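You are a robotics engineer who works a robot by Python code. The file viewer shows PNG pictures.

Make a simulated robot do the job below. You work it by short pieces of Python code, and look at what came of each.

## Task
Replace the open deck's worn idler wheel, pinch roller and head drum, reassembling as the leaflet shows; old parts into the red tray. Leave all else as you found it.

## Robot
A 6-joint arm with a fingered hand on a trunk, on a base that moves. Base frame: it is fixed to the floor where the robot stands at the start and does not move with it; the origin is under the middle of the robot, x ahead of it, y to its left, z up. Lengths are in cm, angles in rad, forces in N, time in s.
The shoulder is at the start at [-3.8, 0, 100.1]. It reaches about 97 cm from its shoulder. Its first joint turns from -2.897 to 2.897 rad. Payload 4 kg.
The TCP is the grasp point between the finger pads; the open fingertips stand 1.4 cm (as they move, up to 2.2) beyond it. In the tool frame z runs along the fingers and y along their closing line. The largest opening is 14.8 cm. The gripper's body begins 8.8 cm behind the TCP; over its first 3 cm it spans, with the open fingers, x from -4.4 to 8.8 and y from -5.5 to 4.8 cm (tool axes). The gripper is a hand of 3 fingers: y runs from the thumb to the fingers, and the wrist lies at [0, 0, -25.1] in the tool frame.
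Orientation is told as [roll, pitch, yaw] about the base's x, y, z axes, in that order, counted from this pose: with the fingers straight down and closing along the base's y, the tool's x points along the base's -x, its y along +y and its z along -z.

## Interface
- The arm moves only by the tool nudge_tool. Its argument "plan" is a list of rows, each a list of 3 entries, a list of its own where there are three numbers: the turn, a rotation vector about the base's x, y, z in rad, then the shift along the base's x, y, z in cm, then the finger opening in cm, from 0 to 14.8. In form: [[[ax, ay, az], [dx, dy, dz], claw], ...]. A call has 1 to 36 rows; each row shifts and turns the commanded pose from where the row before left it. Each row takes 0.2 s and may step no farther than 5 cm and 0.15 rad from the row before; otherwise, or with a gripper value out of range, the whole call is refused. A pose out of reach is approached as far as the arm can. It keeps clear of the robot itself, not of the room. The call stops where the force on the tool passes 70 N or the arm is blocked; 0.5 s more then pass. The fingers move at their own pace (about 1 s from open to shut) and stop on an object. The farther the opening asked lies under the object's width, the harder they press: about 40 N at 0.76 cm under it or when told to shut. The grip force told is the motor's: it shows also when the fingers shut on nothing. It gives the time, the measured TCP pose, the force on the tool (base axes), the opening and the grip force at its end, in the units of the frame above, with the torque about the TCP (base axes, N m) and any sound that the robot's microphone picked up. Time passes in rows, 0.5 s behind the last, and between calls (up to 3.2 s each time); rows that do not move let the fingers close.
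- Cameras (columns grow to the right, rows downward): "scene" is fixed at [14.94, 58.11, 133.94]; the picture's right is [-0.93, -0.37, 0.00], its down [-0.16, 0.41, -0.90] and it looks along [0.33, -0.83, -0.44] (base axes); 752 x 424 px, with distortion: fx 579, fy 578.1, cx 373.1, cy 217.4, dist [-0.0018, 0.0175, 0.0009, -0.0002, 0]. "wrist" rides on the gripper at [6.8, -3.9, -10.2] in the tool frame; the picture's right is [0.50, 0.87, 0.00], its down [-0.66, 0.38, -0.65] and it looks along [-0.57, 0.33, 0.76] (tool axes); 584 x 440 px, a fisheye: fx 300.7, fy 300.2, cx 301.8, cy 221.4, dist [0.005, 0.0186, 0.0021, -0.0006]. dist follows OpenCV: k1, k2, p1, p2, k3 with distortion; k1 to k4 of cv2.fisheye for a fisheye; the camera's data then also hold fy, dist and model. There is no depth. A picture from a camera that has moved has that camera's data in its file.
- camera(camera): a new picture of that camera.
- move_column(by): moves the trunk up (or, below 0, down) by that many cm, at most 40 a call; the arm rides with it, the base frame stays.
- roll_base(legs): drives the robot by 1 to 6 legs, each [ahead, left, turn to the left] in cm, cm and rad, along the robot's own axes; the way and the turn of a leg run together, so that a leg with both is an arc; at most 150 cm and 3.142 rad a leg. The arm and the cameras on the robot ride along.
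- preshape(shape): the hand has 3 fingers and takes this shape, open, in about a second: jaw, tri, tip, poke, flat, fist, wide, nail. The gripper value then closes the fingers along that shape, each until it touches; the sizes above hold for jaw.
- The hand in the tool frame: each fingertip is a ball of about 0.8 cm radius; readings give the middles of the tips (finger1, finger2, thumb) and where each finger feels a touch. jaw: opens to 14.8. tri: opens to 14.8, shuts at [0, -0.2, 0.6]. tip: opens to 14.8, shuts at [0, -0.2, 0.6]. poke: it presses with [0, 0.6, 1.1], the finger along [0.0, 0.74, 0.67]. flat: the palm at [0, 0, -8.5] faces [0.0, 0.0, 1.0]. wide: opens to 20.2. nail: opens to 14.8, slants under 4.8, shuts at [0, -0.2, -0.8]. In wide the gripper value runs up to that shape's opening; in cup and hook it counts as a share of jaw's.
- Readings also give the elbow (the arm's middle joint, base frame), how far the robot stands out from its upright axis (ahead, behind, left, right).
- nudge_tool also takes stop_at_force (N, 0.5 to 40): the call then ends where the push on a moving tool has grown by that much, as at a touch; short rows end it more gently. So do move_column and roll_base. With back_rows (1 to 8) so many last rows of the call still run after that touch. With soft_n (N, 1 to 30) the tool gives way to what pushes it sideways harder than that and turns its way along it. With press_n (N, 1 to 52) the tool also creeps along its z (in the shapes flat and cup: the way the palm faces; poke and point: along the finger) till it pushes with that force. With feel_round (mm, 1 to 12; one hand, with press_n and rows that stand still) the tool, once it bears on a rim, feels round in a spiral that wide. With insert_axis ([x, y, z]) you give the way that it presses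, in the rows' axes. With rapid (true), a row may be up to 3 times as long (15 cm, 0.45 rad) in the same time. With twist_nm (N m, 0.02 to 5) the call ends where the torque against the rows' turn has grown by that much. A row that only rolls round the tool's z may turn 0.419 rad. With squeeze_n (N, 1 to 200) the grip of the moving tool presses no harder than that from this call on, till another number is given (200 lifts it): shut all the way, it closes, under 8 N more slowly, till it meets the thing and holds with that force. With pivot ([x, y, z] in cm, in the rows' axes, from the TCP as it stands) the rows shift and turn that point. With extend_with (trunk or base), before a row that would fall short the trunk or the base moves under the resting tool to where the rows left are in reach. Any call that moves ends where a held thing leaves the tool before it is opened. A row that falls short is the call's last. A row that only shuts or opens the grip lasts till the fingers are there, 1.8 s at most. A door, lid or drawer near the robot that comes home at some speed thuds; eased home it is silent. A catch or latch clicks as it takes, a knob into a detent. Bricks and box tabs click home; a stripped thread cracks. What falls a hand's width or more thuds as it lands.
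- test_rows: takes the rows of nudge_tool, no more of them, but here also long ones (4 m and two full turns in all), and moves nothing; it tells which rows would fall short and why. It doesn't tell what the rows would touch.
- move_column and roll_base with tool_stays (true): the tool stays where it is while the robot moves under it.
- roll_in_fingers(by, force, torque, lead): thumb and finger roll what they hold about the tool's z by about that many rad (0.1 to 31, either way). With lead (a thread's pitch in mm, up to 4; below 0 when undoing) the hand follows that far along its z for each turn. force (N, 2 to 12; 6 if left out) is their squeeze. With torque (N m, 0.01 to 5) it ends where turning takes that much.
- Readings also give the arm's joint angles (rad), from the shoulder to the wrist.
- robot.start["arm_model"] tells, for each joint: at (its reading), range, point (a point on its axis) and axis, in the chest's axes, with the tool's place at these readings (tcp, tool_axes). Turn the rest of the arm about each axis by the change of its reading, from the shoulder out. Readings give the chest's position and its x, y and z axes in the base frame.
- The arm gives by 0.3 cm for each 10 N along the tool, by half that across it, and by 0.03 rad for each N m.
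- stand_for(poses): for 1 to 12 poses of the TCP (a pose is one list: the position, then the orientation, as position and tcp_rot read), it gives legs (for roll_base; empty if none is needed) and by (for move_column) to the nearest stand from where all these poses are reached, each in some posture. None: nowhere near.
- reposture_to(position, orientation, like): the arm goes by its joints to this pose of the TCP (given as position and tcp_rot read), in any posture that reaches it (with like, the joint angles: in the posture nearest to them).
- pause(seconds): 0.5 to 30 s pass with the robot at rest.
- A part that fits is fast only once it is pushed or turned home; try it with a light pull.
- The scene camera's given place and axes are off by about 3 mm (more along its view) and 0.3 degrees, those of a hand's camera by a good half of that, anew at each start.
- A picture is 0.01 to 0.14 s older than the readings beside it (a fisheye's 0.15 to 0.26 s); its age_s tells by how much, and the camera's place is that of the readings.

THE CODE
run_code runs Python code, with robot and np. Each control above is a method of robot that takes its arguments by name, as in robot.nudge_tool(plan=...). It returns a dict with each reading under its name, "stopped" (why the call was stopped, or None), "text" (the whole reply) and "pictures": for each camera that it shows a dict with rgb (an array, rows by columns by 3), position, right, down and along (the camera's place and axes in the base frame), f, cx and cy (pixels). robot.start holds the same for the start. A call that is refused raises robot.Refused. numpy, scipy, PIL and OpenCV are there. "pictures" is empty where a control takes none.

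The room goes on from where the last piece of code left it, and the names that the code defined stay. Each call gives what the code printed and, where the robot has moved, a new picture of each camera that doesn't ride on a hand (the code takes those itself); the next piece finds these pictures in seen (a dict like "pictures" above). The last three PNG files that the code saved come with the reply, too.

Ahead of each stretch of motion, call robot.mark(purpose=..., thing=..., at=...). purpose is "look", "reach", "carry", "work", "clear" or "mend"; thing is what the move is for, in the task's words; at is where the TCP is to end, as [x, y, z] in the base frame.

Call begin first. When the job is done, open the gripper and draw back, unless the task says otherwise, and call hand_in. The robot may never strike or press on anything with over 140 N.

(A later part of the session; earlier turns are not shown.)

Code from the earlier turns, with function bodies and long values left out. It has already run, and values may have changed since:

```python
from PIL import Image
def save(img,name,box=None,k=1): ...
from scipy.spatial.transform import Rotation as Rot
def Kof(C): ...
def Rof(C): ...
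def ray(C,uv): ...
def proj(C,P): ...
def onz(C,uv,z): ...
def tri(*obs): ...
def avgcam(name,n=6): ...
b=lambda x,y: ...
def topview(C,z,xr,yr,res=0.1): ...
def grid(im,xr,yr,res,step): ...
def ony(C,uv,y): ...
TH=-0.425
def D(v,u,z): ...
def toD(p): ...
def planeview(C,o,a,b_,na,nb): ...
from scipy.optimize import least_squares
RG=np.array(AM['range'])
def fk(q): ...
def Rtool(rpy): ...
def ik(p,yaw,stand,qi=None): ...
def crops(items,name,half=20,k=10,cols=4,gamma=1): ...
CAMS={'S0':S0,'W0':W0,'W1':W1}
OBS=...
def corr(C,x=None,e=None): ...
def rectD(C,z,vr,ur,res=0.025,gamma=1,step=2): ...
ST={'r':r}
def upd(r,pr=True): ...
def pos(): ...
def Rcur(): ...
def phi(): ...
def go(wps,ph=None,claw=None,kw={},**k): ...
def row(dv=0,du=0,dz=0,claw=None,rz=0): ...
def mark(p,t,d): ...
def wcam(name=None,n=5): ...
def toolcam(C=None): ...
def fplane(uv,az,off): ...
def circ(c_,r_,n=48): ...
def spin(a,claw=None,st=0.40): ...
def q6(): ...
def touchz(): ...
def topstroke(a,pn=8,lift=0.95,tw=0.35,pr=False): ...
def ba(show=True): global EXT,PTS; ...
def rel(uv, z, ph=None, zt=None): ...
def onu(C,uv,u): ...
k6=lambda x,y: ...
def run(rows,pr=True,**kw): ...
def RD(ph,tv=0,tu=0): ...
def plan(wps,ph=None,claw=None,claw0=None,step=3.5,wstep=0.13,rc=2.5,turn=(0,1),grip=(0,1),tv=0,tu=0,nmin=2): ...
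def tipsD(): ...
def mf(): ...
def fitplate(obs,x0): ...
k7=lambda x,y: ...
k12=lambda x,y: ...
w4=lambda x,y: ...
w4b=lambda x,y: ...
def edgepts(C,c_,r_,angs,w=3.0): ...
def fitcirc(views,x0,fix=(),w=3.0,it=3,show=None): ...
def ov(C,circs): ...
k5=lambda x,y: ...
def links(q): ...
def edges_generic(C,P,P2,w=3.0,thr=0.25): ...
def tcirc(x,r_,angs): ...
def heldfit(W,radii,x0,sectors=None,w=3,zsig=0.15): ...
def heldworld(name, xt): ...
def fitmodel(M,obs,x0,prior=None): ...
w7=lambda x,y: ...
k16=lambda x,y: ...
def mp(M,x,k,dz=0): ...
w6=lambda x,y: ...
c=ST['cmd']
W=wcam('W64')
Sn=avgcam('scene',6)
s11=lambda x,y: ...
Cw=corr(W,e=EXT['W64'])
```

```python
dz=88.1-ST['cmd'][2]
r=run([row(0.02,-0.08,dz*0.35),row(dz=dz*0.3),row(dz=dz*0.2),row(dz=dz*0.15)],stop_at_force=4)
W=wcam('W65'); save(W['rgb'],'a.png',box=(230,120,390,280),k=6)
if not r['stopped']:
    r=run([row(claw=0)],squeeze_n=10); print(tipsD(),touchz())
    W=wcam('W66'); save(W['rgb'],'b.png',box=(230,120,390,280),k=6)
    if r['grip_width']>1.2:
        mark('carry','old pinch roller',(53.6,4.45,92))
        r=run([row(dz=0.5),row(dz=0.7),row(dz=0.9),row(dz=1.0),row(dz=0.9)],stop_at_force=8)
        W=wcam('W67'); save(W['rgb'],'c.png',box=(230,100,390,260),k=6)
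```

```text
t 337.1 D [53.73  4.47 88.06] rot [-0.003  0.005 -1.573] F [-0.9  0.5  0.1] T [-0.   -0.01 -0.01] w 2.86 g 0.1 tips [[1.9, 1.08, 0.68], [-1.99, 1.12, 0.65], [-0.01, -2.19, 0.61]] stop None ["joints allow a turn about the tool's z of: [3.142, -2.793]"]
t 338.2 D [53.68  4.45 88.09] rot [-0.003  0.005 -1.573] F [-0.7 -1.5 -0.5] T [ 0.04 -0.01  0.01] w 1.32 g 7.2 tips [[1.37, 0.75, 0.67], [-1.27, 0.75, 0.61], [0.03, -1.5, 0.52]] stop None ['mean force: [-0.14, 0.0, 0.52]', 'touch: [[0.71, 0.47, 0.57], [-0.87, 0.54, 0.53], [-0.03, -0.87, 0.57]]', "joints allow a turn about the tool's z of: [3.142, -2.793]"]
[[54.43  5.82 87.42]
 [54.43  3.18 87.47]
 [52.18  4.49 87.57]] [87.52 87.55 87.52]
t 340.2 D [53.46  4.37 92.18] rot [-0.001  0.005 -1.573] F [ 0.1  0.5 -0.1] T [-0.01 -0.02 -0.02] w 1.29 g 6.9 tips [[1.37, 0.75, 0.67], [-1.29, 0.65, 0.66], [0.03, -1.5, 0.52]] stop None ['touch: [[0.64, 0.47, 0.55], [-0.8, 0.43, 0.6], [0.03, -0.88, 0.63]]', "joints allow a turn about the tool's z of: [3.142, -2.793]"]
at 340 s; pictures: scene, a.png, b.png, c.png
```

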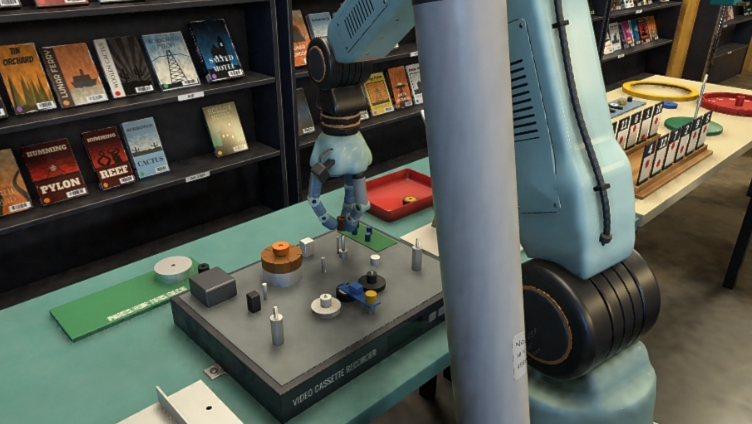

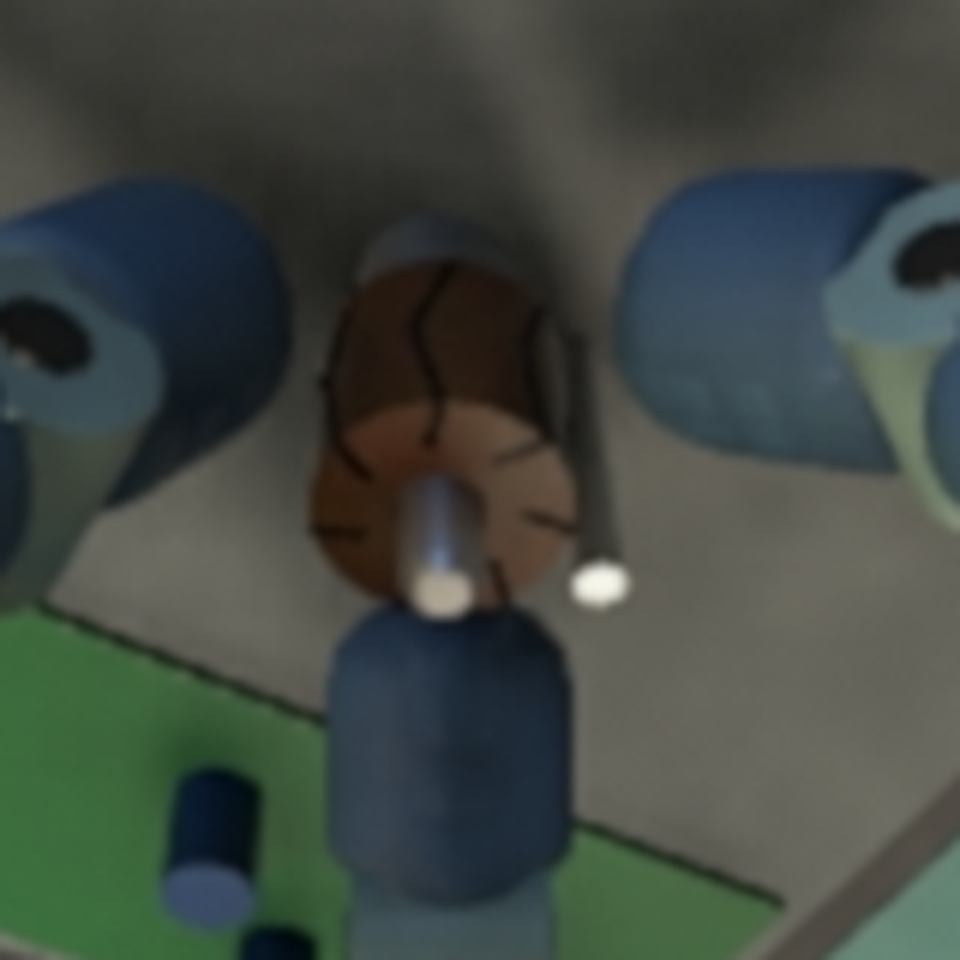

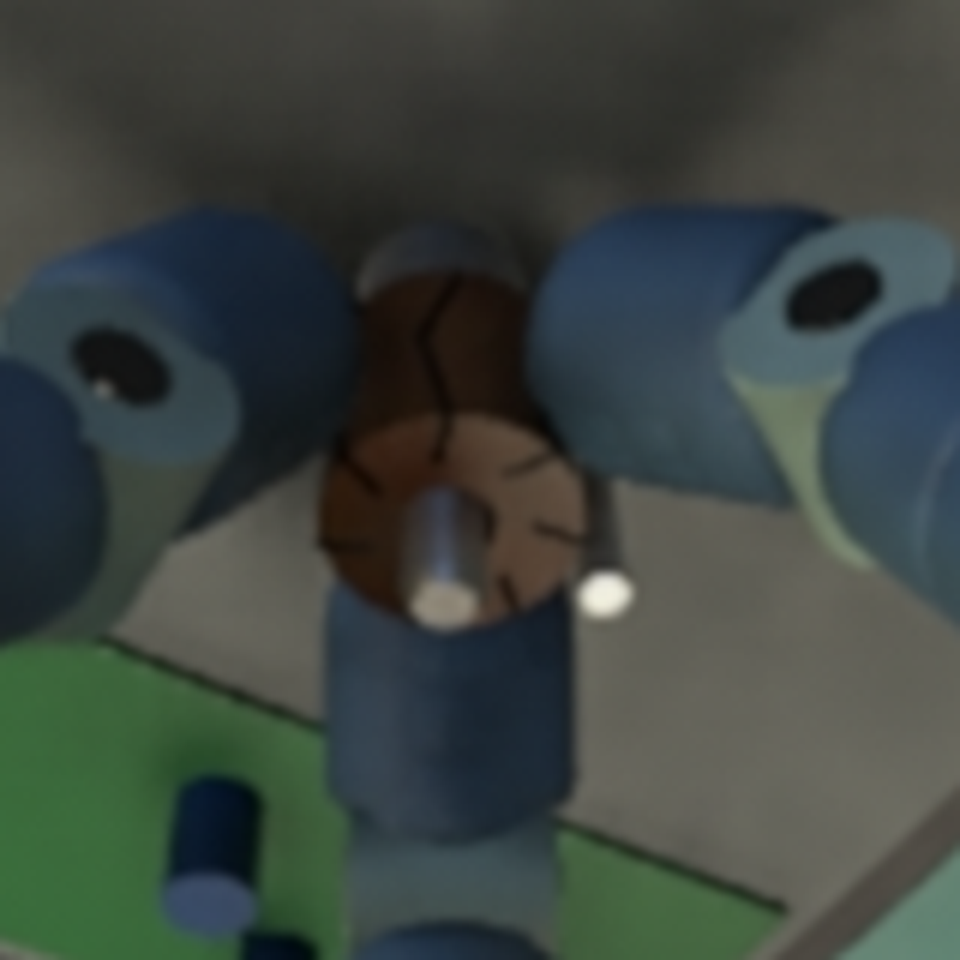

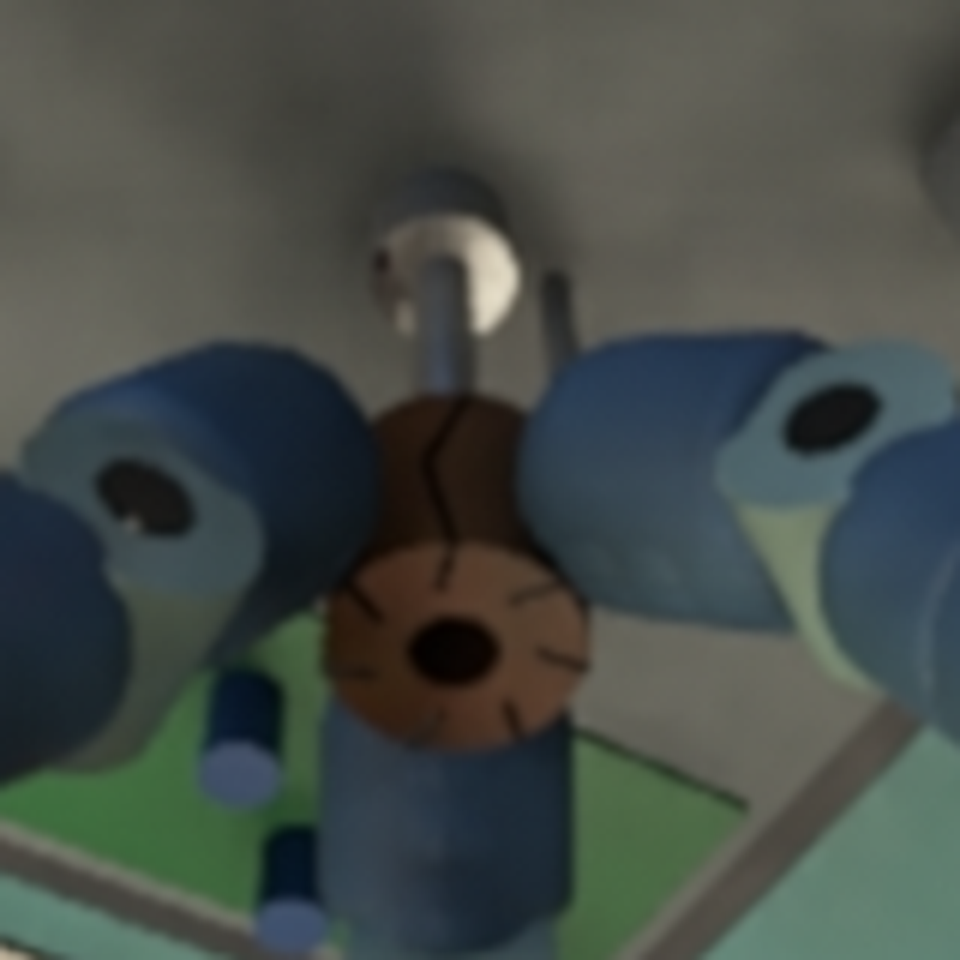

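```python
for k in ['W36','W37','W38','W39','W40','W41']:
    print(k,toD(CAMS[k]['r']['position']).round(1),round(CAMS[k]['r']['tcp_rot'][2]-TH,2),CAMS[k]['r']['grip_width'])
save(CAMS['W39']['rgb'],'a.png',k=2)
im=rectD(corr(CAMS['W39']),80.4,(60,82),(-40,-12),res=0.03); 
Image.fromarray(np.array(im)).save('b.png')
```

```text
W36 [44.5 12.3 86.7] -1.57 4.46
W37 [44.6 12.1 89.2] -1.57 3.22
W38 [ 67.3 -26.   85.6] -2.62 3.2
W39 [ 67.3 -26.8  82.2] -2.62 4.67
W40 [75.9 32.8 85.3] -1.57 4.68
W41 [76.1 32.6 82.4] -1.57 4.68
at 340 s; pictures: a.png, b.png
```

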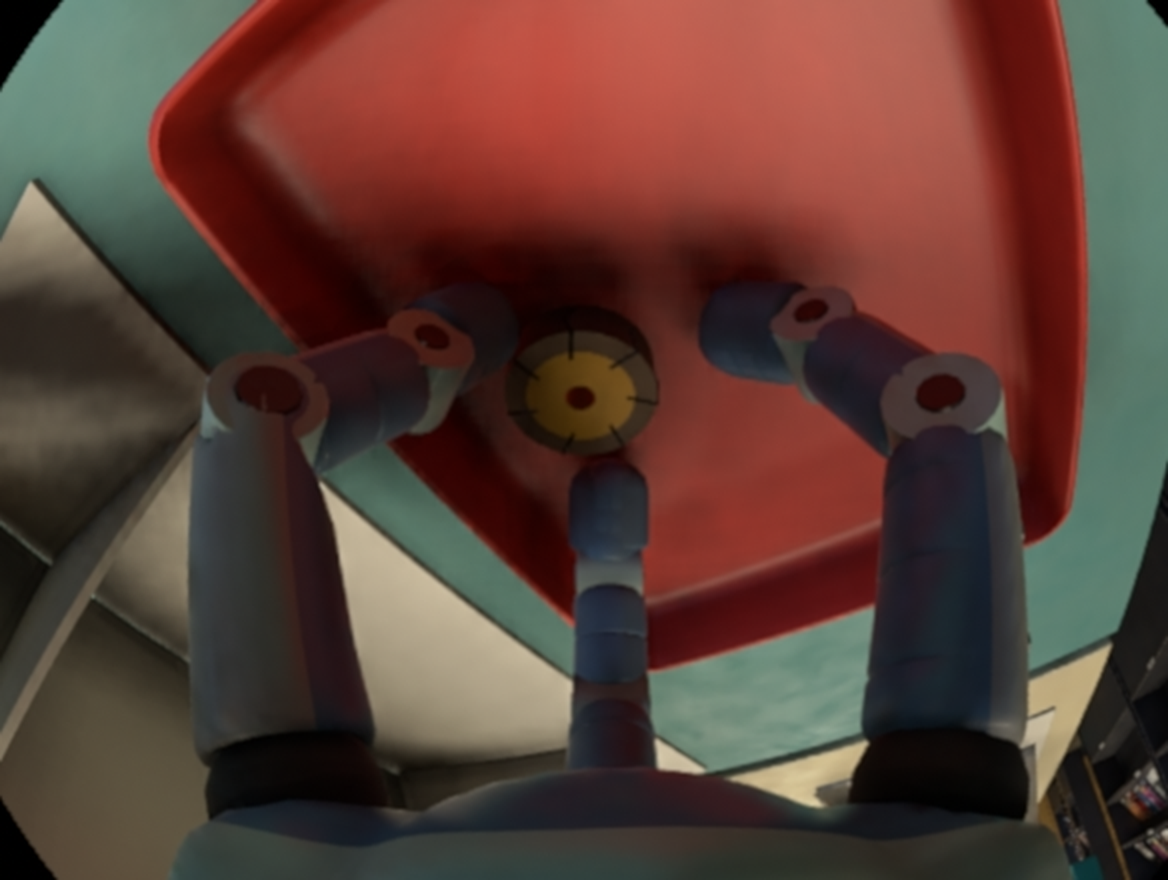

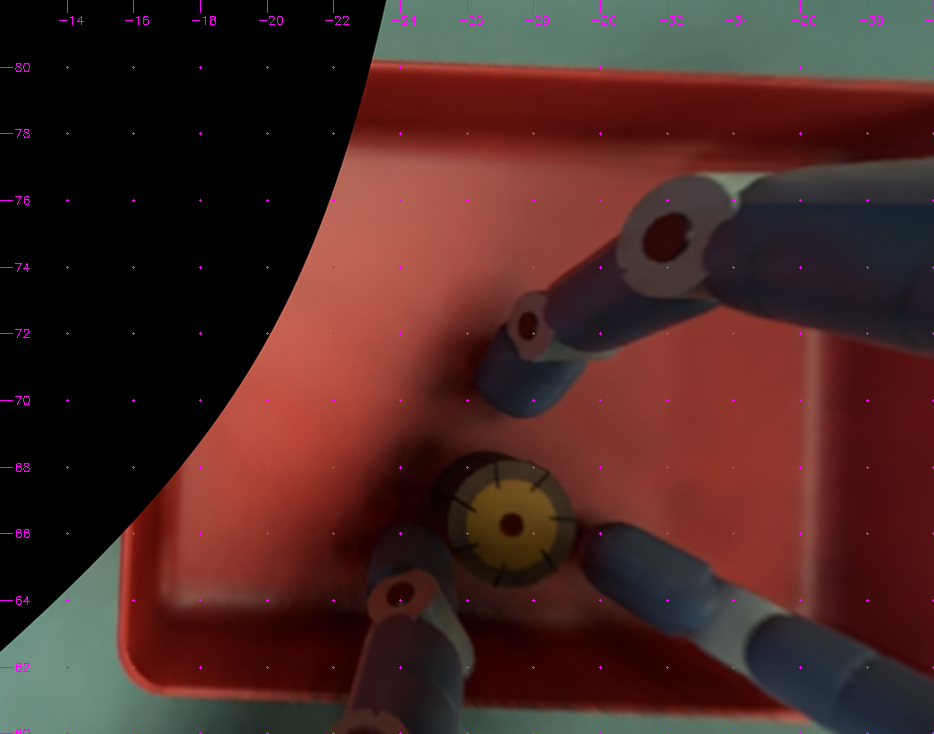

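```python
def segd(a,b_,c,d):
    t=np.linspace(0,1,200)[:,None]; P=a+(b_-a)*t; Q=c+(d-c)*t
    return np.linalg.norm(P[:,None]-Q[None],axis=2).min()
def ikD(p,ph):
    r=ST['r']; Ch=np.eye(4); Ch[:3,:3]=np.array(r['chest axes']).T; Ch[:3,3]=r['chest position']
    Rt=Rtool([0,0,ph+TH]); idx=[0,1,3,4,5,6]; P=D(*p)
    def f(x):
        q=np.zeros(7);q[idx]=x;T=Ch@fk(q)
        return np.r_[T[:3,3]-P,30*Rot.from_matrix(T[:3,:3]@Rt.T).as_rotvec()]
    rr=least_squares(f,np.array(r['joint angles'])[idx],bounds=(RG[idx,0],RG[idx,1])); q=np.zeros(7); q[idx]=rr.x; return q,np.linalg.norm(rr.fun)
for p,ph in [((67.3,-26.8,81.9),-2.618),((66.6,-21.8,82.2),-2.618),((67,-21.8,82.2),-2.618),((71.6,-22.6,82.2),-2.36),((72,-22,82.2),-2.36)]:
    q,e=ikD(p,ph); L=links(q)
    print(p,round(e,2),q.round(2),'elbow',L[2].round(1),'wrist',L[4].round(1),'d',segd(L[2],L[4],np.array([53.9,-13.5,105.4]),np.array([53.9,-45,105.4])).round(1))
```

```text
(67.3, -26.8, 81.9) 0.0 [0.6  0.87 0.   0.91 0.12 1.2  0.41] elbow [ 40.   -7.3 115.9] wrist [ 67.3 -26.8 107. ] d 5.6
(66.6, -21.8, 82.2) 0.0 [0.54 0.74 0.   1.13 0.11 1.1  0.46] elbow [ 39.3  -4.3 119.7] wrist [ 66.6 -21.8 107.3] d 7.0
(67, -21.8, 82.2) 0.0 [0.54 0.76 0.   1.11 0.11 1.11 0.47] elbow [ 39.5  -4.3 119.3] wrist [ 67.  -21.8 107.3] d 7.0
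(71.6, -22.6, 82.2) 0.0 [0.51 0.92 0.   0.77 0.1  1.28 0.26] elbow [ 42.   -5.6 113.7] wrist [ 71.6 -22.6 107.3] d 5.6
(72, -22, 82.2) 0.0 [0.5  0.92 0.   0.76 0.1  1.28 0.27] elbow [ 42.2  -5.3 113.6] wrist [ 72.  -22.  107.3] d 5.6
at 340 s; pictures: none, as the robot has not moved
```

```python
mark('carry','old pinch roller',(66.7,-21.8,82.3))
r=go([(59,1.5,94),(69,-12,93),(66.8,-21.8,89),(66.8,-21.8,83.6)],ph=-2.618,step=3.5,rc=4,turn=(0.05,0.6))
W=wcam('W68'); save(W['rgb'],'a.png',k=2)
```

```text
t 344.0 D [ 66.94 -21.84  83.48] rot [ 0.001  0.    -2.62 ] F [ 0.7 -0.8  0. ] T [-0.03  0.01 -0.04] w 1.22 g 7.2 tips [[1.37, 0.75, 0.67], [-1.29, 0.65, 0.66], [0.03, -1.5, 0.52]] stop None ['touch: [[0.83, 0.43, 0.58], [-0.82, 0.5, 0.62], [-0.06, -0.91, 0.61]]', "joints allow a turn about the tool's z of: [2.443, -3.491]"]
at 344 s; pictures: scene, a.png
```

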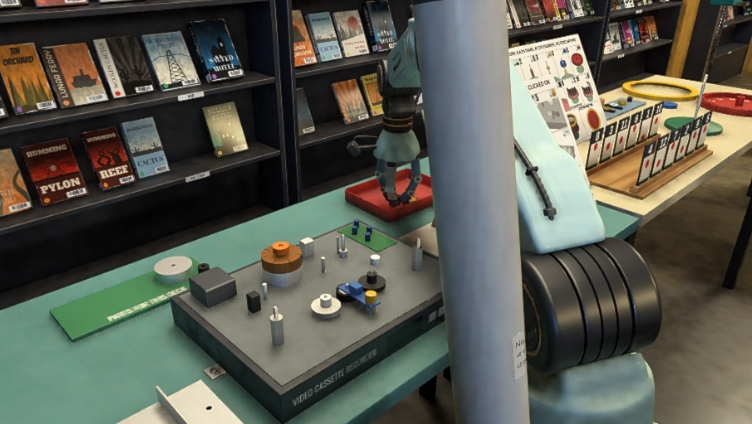

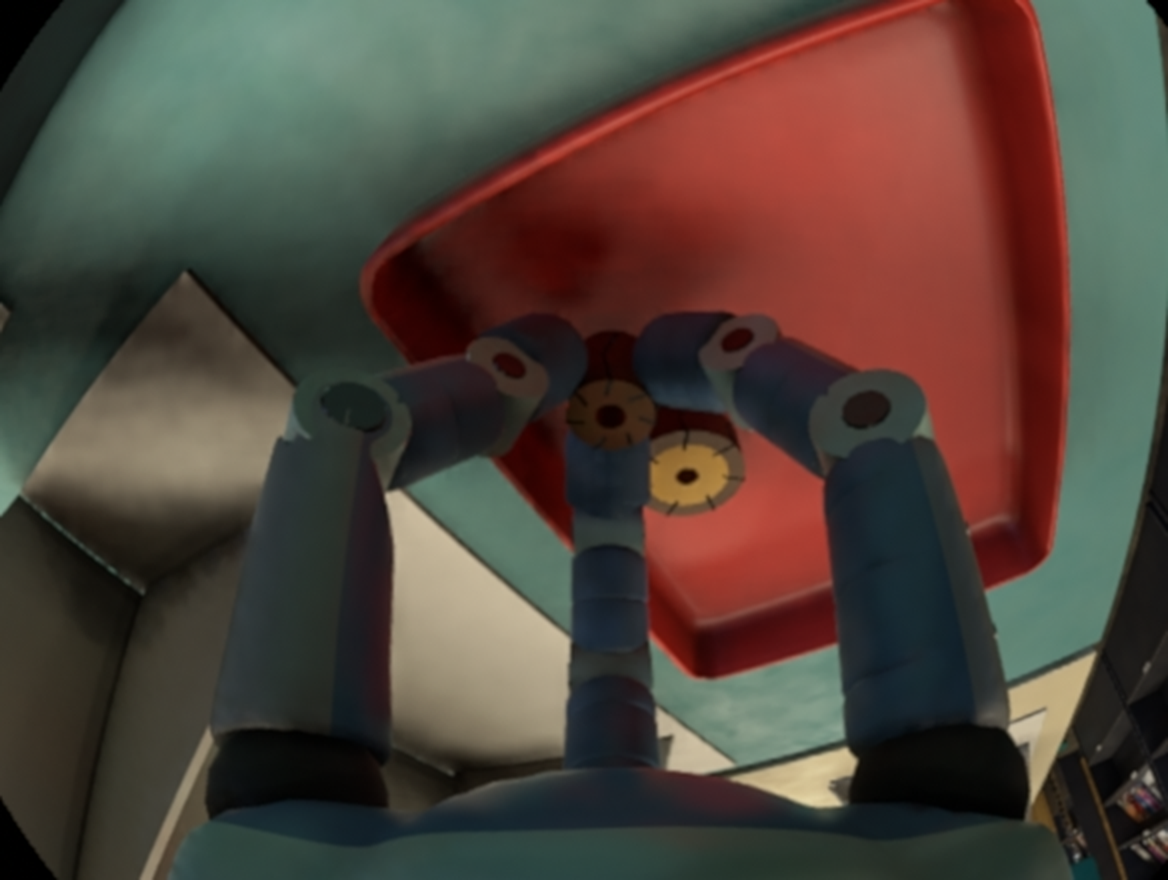

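```python
r=run([row(-0.1,0,-0.45)]+[row(dz=-0.3) for _ in range(5)],stop_at_force=2.5)
print(tipsD())
Sn=avgcam('scene',10); CAMS['S12']=Sn; save(Sn['rgb'],'a.png',box=(500,25,620,185),k=7)
save(CAMS['W40']['rgb'],'b.png',k=2)
Cs=corr(CAMS['S10'])
for z in (82.5,82.7,82.9): print(toD(onz(Cs,(202.7,265.4),z)).round(2))
```

```text
t 345.8 D [ 66.57 -21.79  82.25] rot [ 0.001  0.    -2.62 ] F [ 0.6 -0.2  0.5] T [ 0.01  0.04 -0.02] w 1.4 g 7.6 tips [[1.32, 0.68, 0.55], [-1.24, 0.74, 0.52], [0.03, -1.5, 0.52]] stop stopped in row 6: the force on the tool changed by as much as was asked; the commanded pose now lies on the row's line, as far along as the tool got ['touch: [[0.83, 0.53, 0.44], [-0.76, 0.56, 0.62], [-0.04, -0.89, 0.63]]', "joints allow a turn about the tool's z of: [2.443, -3.491]", "stopped in row 6: the force on the tool changed by as much as was asked; the commanded pose now lies on the row's line, as far along as the tool got"]
[[ 68.05 -21.72  81.7 ]
 [ 65.86 -23.05  81.73]
 [ 65.85 -20.48  81.73]]
[70.86 21.06 82.5 ]
[70.55 21.21 82.7 ]
[70.23 21.35 82.9 ]
at 346 s; pictures: scene, a.png, b.png
```

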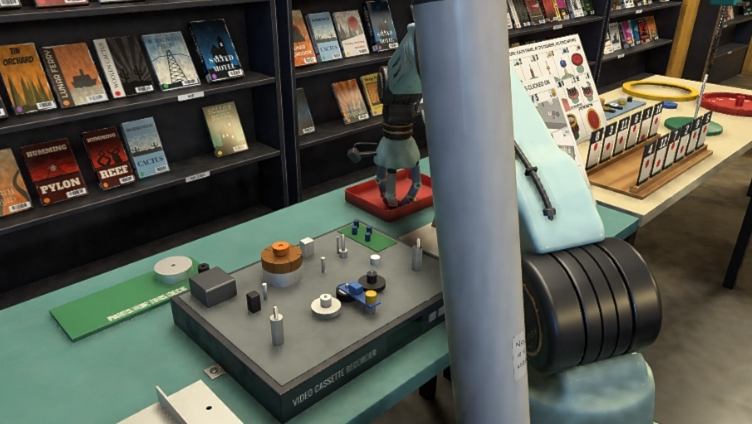

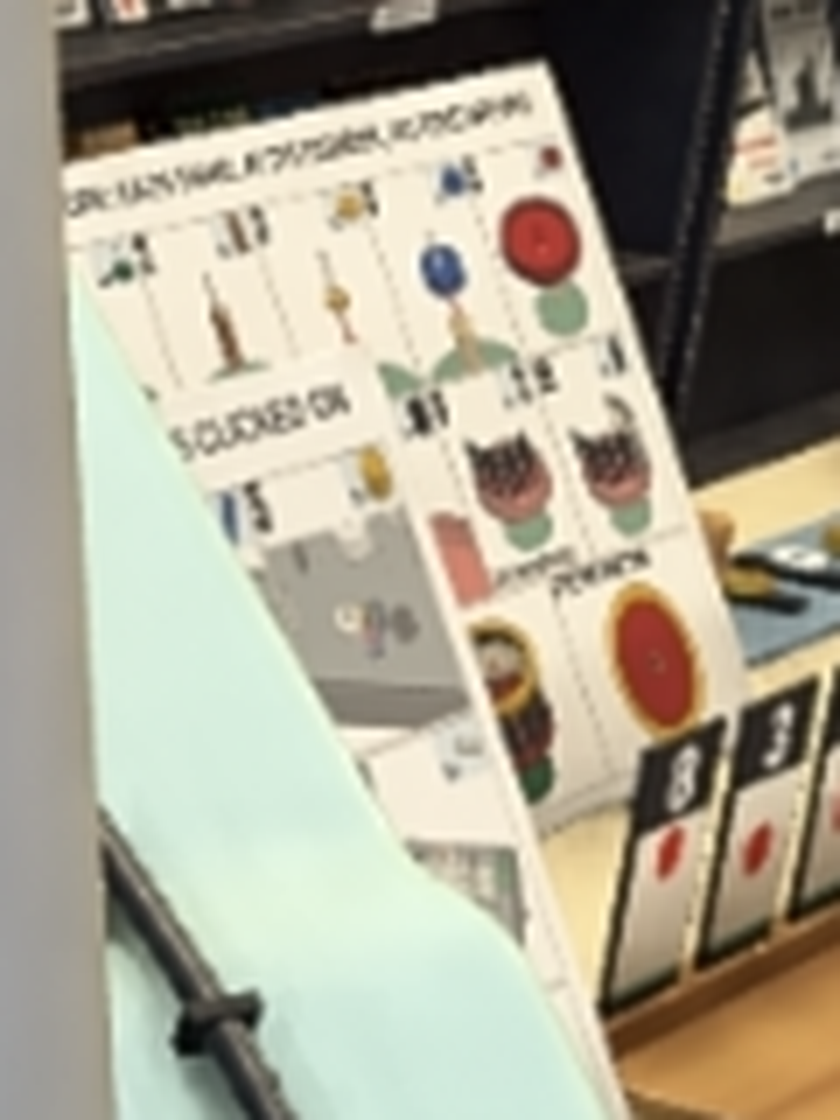

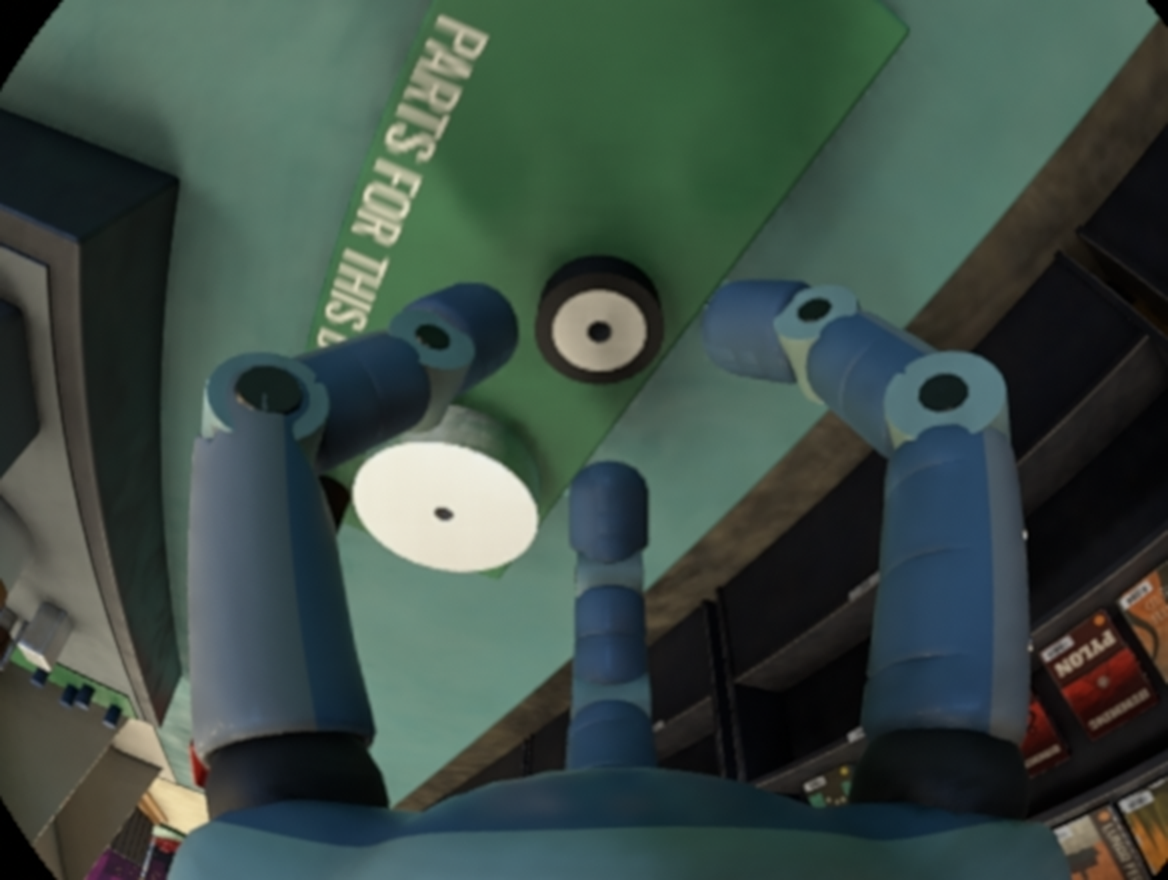

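```python
mark('clear','old pinch roller',(66.7,-21.8,88))
r=run([row(claw=2.7)])
mark('reach','new pinch roller',(70.55,21.2,82.7))
c=ST['cmd']
r=go([(c[0],c[1],89.5),(69.5,-12,92),(70.55,21.2,91),(70.55,21.2,85.6)],ph=-0.81,claw=2.9,step=4,rc=4,turn=(0.25,0.85),grip=(0.2,0.5))
W=wcam('W69'); save(W['rgb'],'a.png',k=2); save(W['rgb'],'b.png',box=(230,100,390,260),k=6)
Sn=avgcam('scene',6); CAMS['S13']=Sn; save(Sn['rgb'],'c.png',box=(335,160,445,230),k=9)
```

```text
t 346.8 D [ 66.57 -21.8   82.22] rot [ 0.001  0.    -2.62 ] F [-0.6 -0.7  0.6] T [ 0.   -0.01  0.02] w 2.73 g 0.1 tips [[1.94, 1.01, 0.66], [-1.88, 0.99, 0.63], [0.01, -2.19, 0.6]] stop None ['mean force: [-0.07, -0.18, 0.49]', "joints allow a turn about the tool's z of: [2.443, -3.491]"]
t 352.2 D [70.62 21.11 85.52] rot [-0.004 -0.002 -0.815] F [0.3 0.3 0.2] T [-0.   -0.01 -0.05] w 2.82 g 0.1 tips [[2.02, 1.1, 0.55], [-1.89, 1.11, 0.6], [0.01, -2.19, 0.6]] stop None ["joints allow a turn about the tool's z of: [3.491, -2.443]"]
at 352 s; pictures: scene, a.png, b.png, c.png
```

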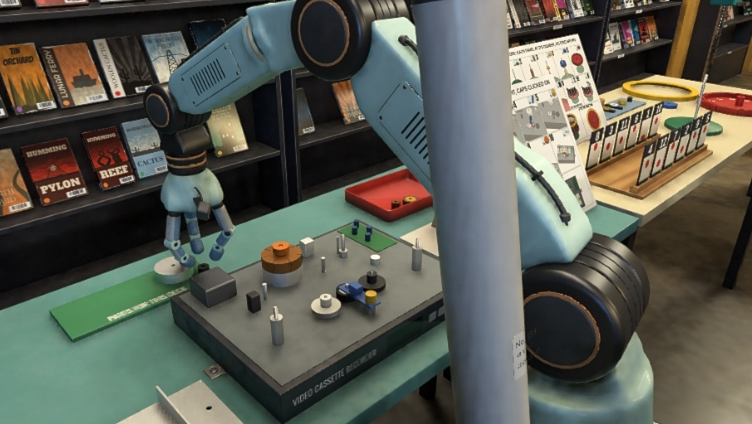

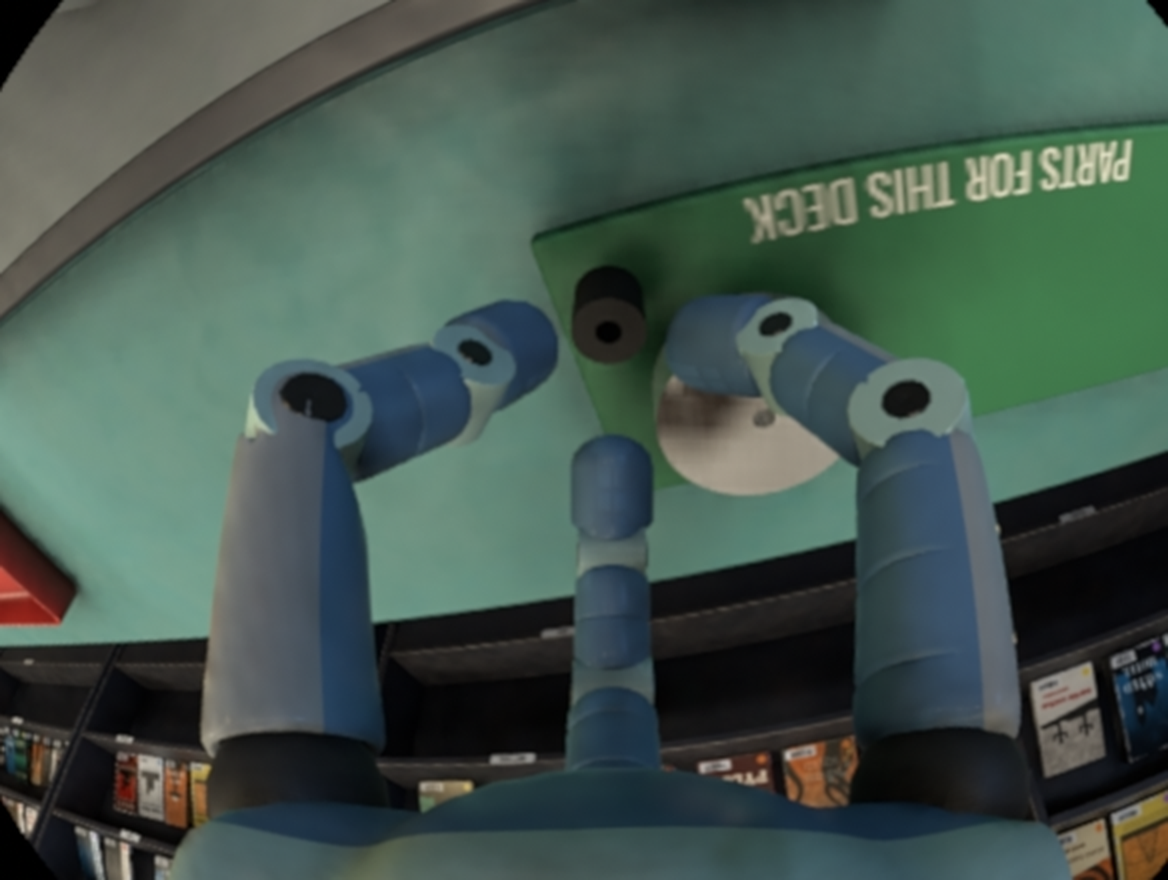

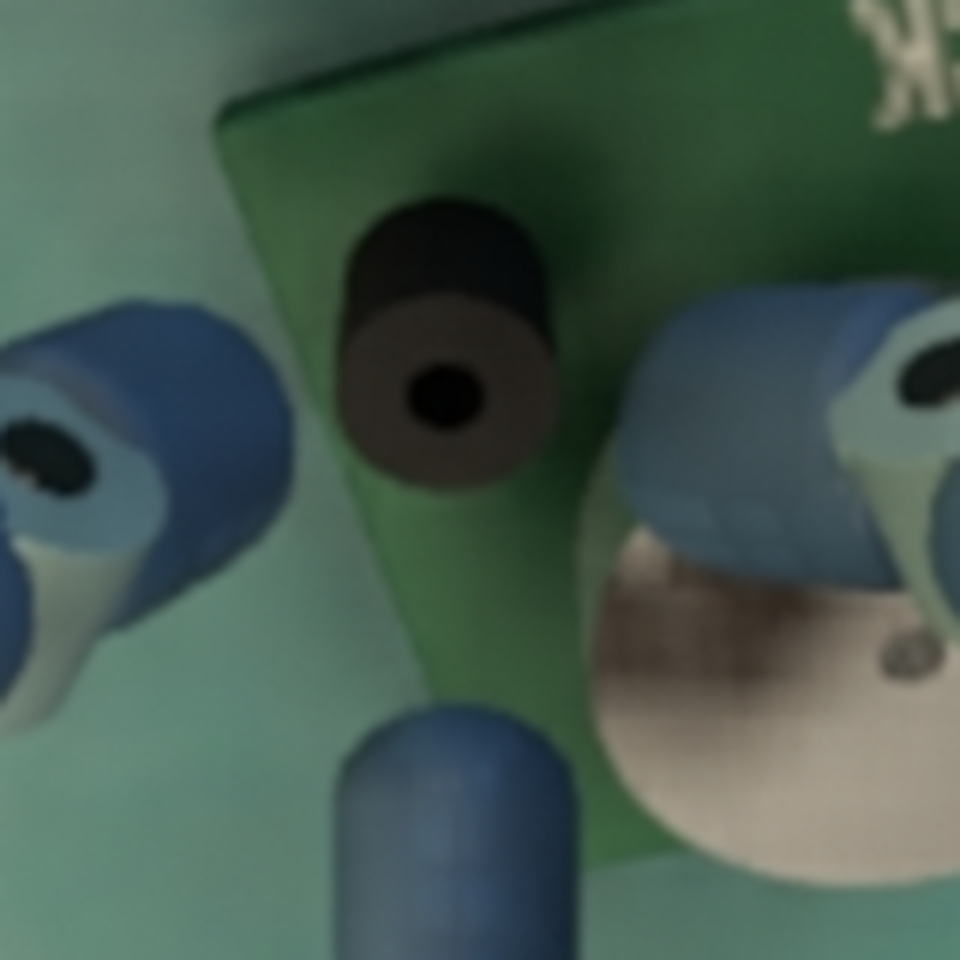

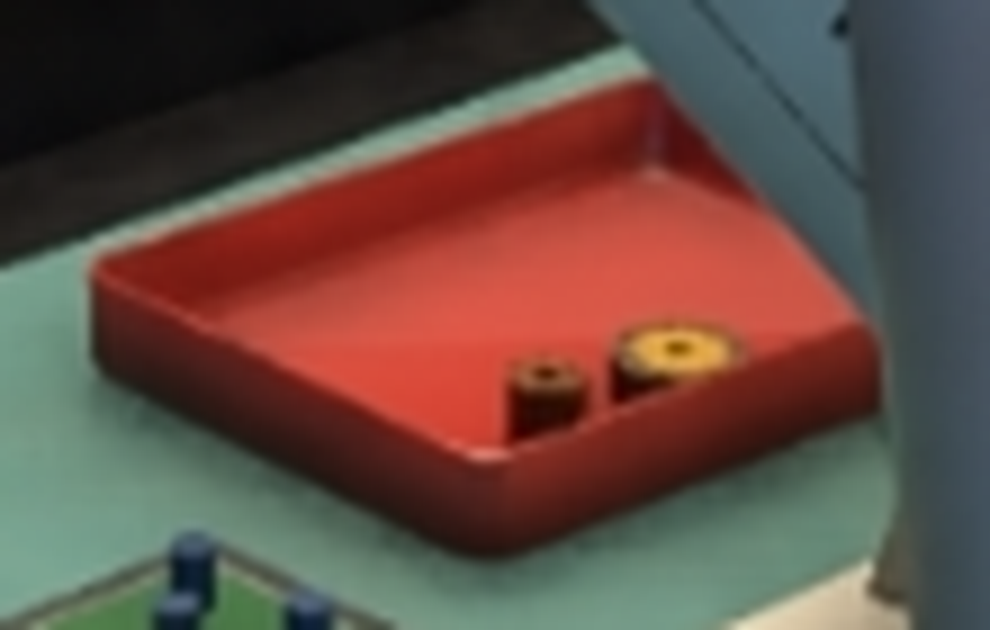

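```python
OBS['W69']={'nroll':w6(446,397),'ndrum':w6(911,657)}
OBS['S11']['nroll']=(202.7,265.4)
ba(False)
print(toD(PTS['nroll']),toD(PTS['ndrum']),heldworld('W69',[0,0,0]),ST['cmd'],rel(w6(446,397),toD(PTS['nroll'])[2]))
Cw=corr(W,e=EXT['W69'])
x=fitcirc([(Cw,(0,360))],list(toD(PTS['nroll']))+[0.95],fix=(2,))
x=fitcirc([(Cw,(0,360))],list(toD(PTS['nroll']))+[0.32],fix=(2,))
```

```text
[70.26  21.327 82.887] [74.322 24.727 82.62 ] [70.533 21.171 85.655] [70.568 21.176 85.58 ] [-0.348  0.197]
circle [70.25 21.33 82.89  0.94] med res 0.12 57
circle [70.26 21.32 82.89  0.31] med res 0.01 60
at 352 s; pictures: none, as the robot has not moved
```

```python
dz=82.7-ST['cmd'][2]
r=run([row(-0.26,0.15,dz*0.3),row(dz=dz*0.3),row(dz=dz*0.25),row(dz=dz*0.15)],stop_at_force=4)
W=wcam('W70'); save(W['rgb'],'a.png',box=(230,120,390,280),k=6)
if not r['stopped']:
    r=run([row(claw=0)],squeeze_n=14); print(tipsD(),touchz())
    W=wcam('W71'); save(W['rgb'],'b.png',box=(230,120,390,280),k=6)
    x,o=heldfit(W,[0.94,0.31],[0,0,0,0,0])
```

```text
t 353.7 D [70.36 21.39 82.66] rot [-0.004 -0.004 -0.815] F [ 0.   0.2 -0.3] T [ 0.   -0.01  0.01] w 2.82 g 0.1 tips [[2.02, 1.1, 0.55], [-1.89, 1.11, 0.6], [0.01, -2.19, 0.6]] stop None ["joints allow a turn about the tool's z of: [3.491, -2.443]"]
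t 354.8 D [70.35 21.4  82.68] rot [-0.004 -0.004 -0.815] F [-0.3 -1.5  0.7] T [ 0.    0.   -0.01] w 1.43 g 9.6 tips [[1.19, 0.66, 0.5], [-1.26, 0.77, 0.6], [0.06, -1.54, 0.65]] stop None ['mean force: [-0.2, 0.08, 0.25]', 'touch: [[0.75, 0.4, 0.55], [-0.9, 0.44, 0.65], [0.04, -0.88, 0.62]]', "joints allow a turn about the tool's z of: [3.491, -2.443]"]
[[70.01 22.71 82.17]
 [71.77 21.01 82.08]
 [69.18 20.38 82.04]] [82.13 82.03 82.06]
held [ 0.137  0.002 -0.227  0.037  0.006] med 0.19 138
at 355 s; pictures: scene, a.png, b.png
```

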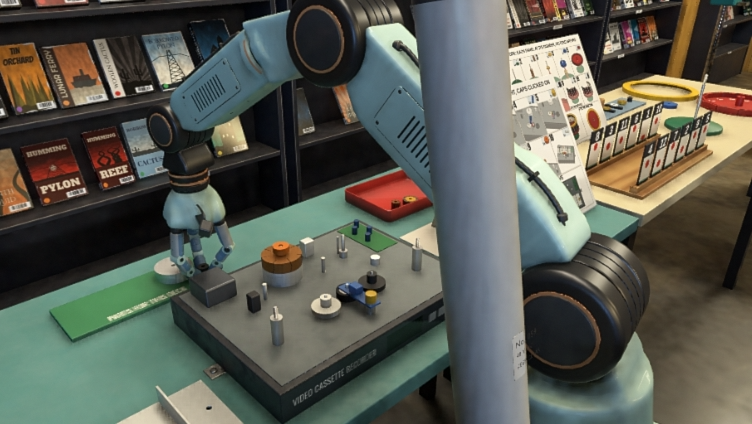

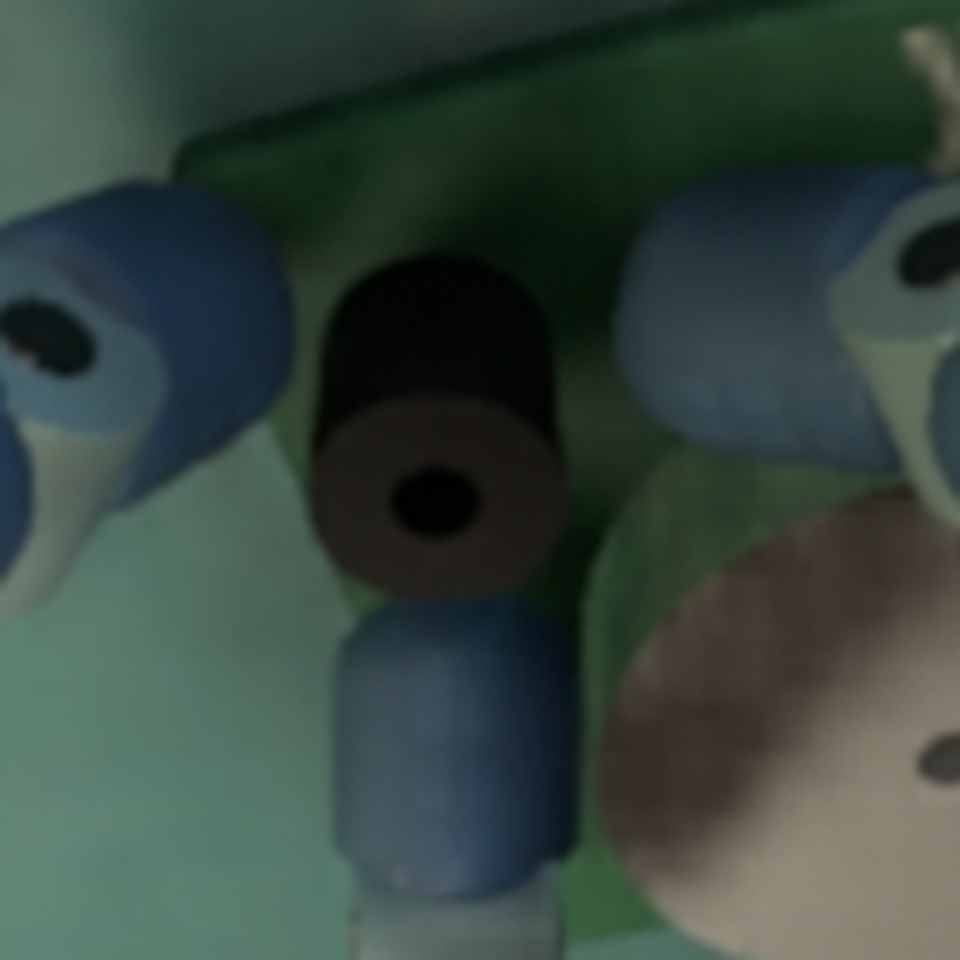

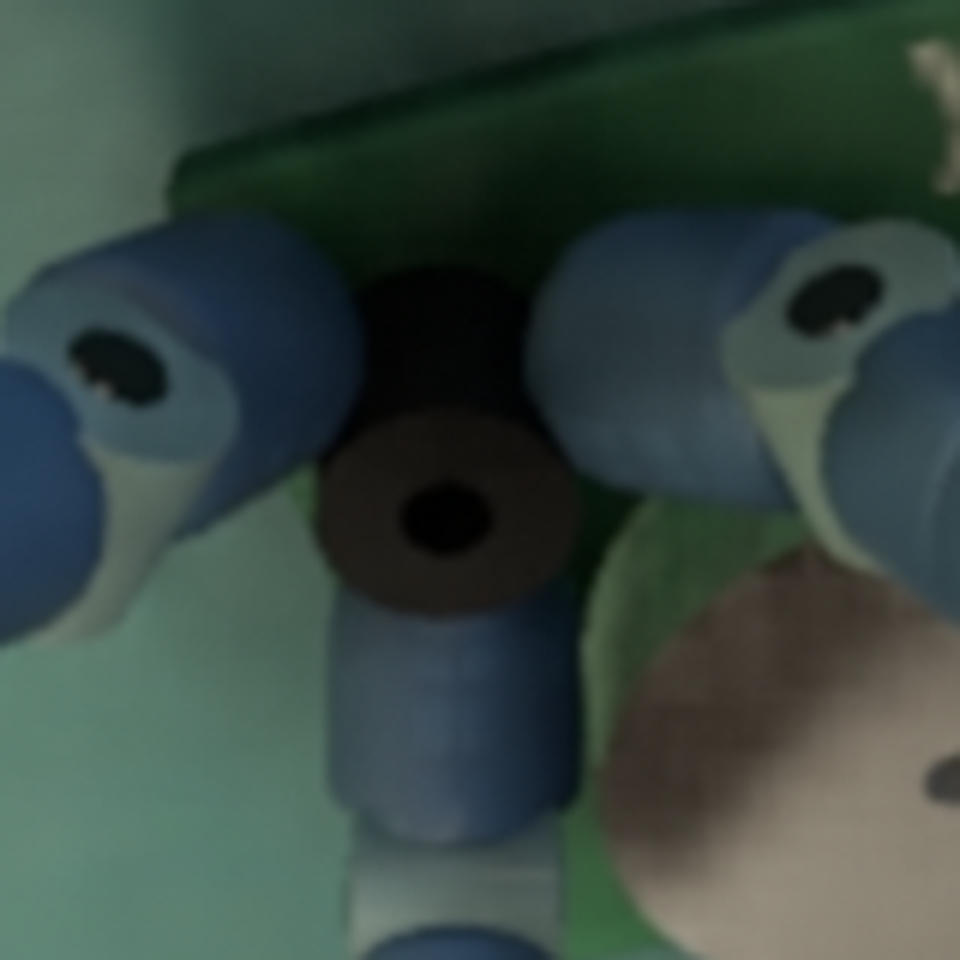

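```python
mark('carry','new pinch roller',(53.55,4.47,88.1))
c=ST['cmd']
r=go([(c[0],c[1],92.5),(53.58,4.45,94.5),(53.58,4.45,91.9)],ph=-1.571,step=3.2,rc=4.5,turn=(0.25,0.85))
W=wcam('W72'); save(W['rgb'],'a.png',k=2); save(W['rgb'],'b.png',box=(230,100,390,260),k=6)
x,o=heldfit(W,[0.94,0.31],[0,0,0,0,0])
C=corr(W)
ks=['hubR','pinR','nutR','knob','wcapP']
crops([(W,proj(C,PTS[k])[0],k,proj(C,PTS[k])) for k in ks],'c.png',half=12,k=12,cols=5)
print([(k,proj(C,PTS[k])[0].round(1)) for k in ks])
```

```text
t 357.8 D [53.45  4.39 91.7 ] rot [ 0.002  0.    -1.564] F [-0.1 -0.7 -0.3] T [-0.01 -0.02 -0.02] w 1.3 g 9.9 tips [[1.19, 0.66, 0.5], [-1.19, 0.8, 0.68], [0.06, -1.54, 0.65]] stop None ['touch: [[0.87, 0.31, 0.59], [-0.81, 0.31, 0.57], [0.04, -1.01, 0.56]]', "joints allow a turn about the tool's z of: [3.142, -2.793]"]
held [-0.013  0.025 -0.095 -0.068  0.037] med 0.19 138
[('hubR', array([151. ,  25.5])), ('pinR', array([334.6,  54.9])), ('nutR', array([ 78. , 188.2])), ('knob', array([488.2,  10.6])), ('wcapP', array([206.1, 136.6]))]
at 358 s; pictures: scene, a.png, b.png, c.png
```

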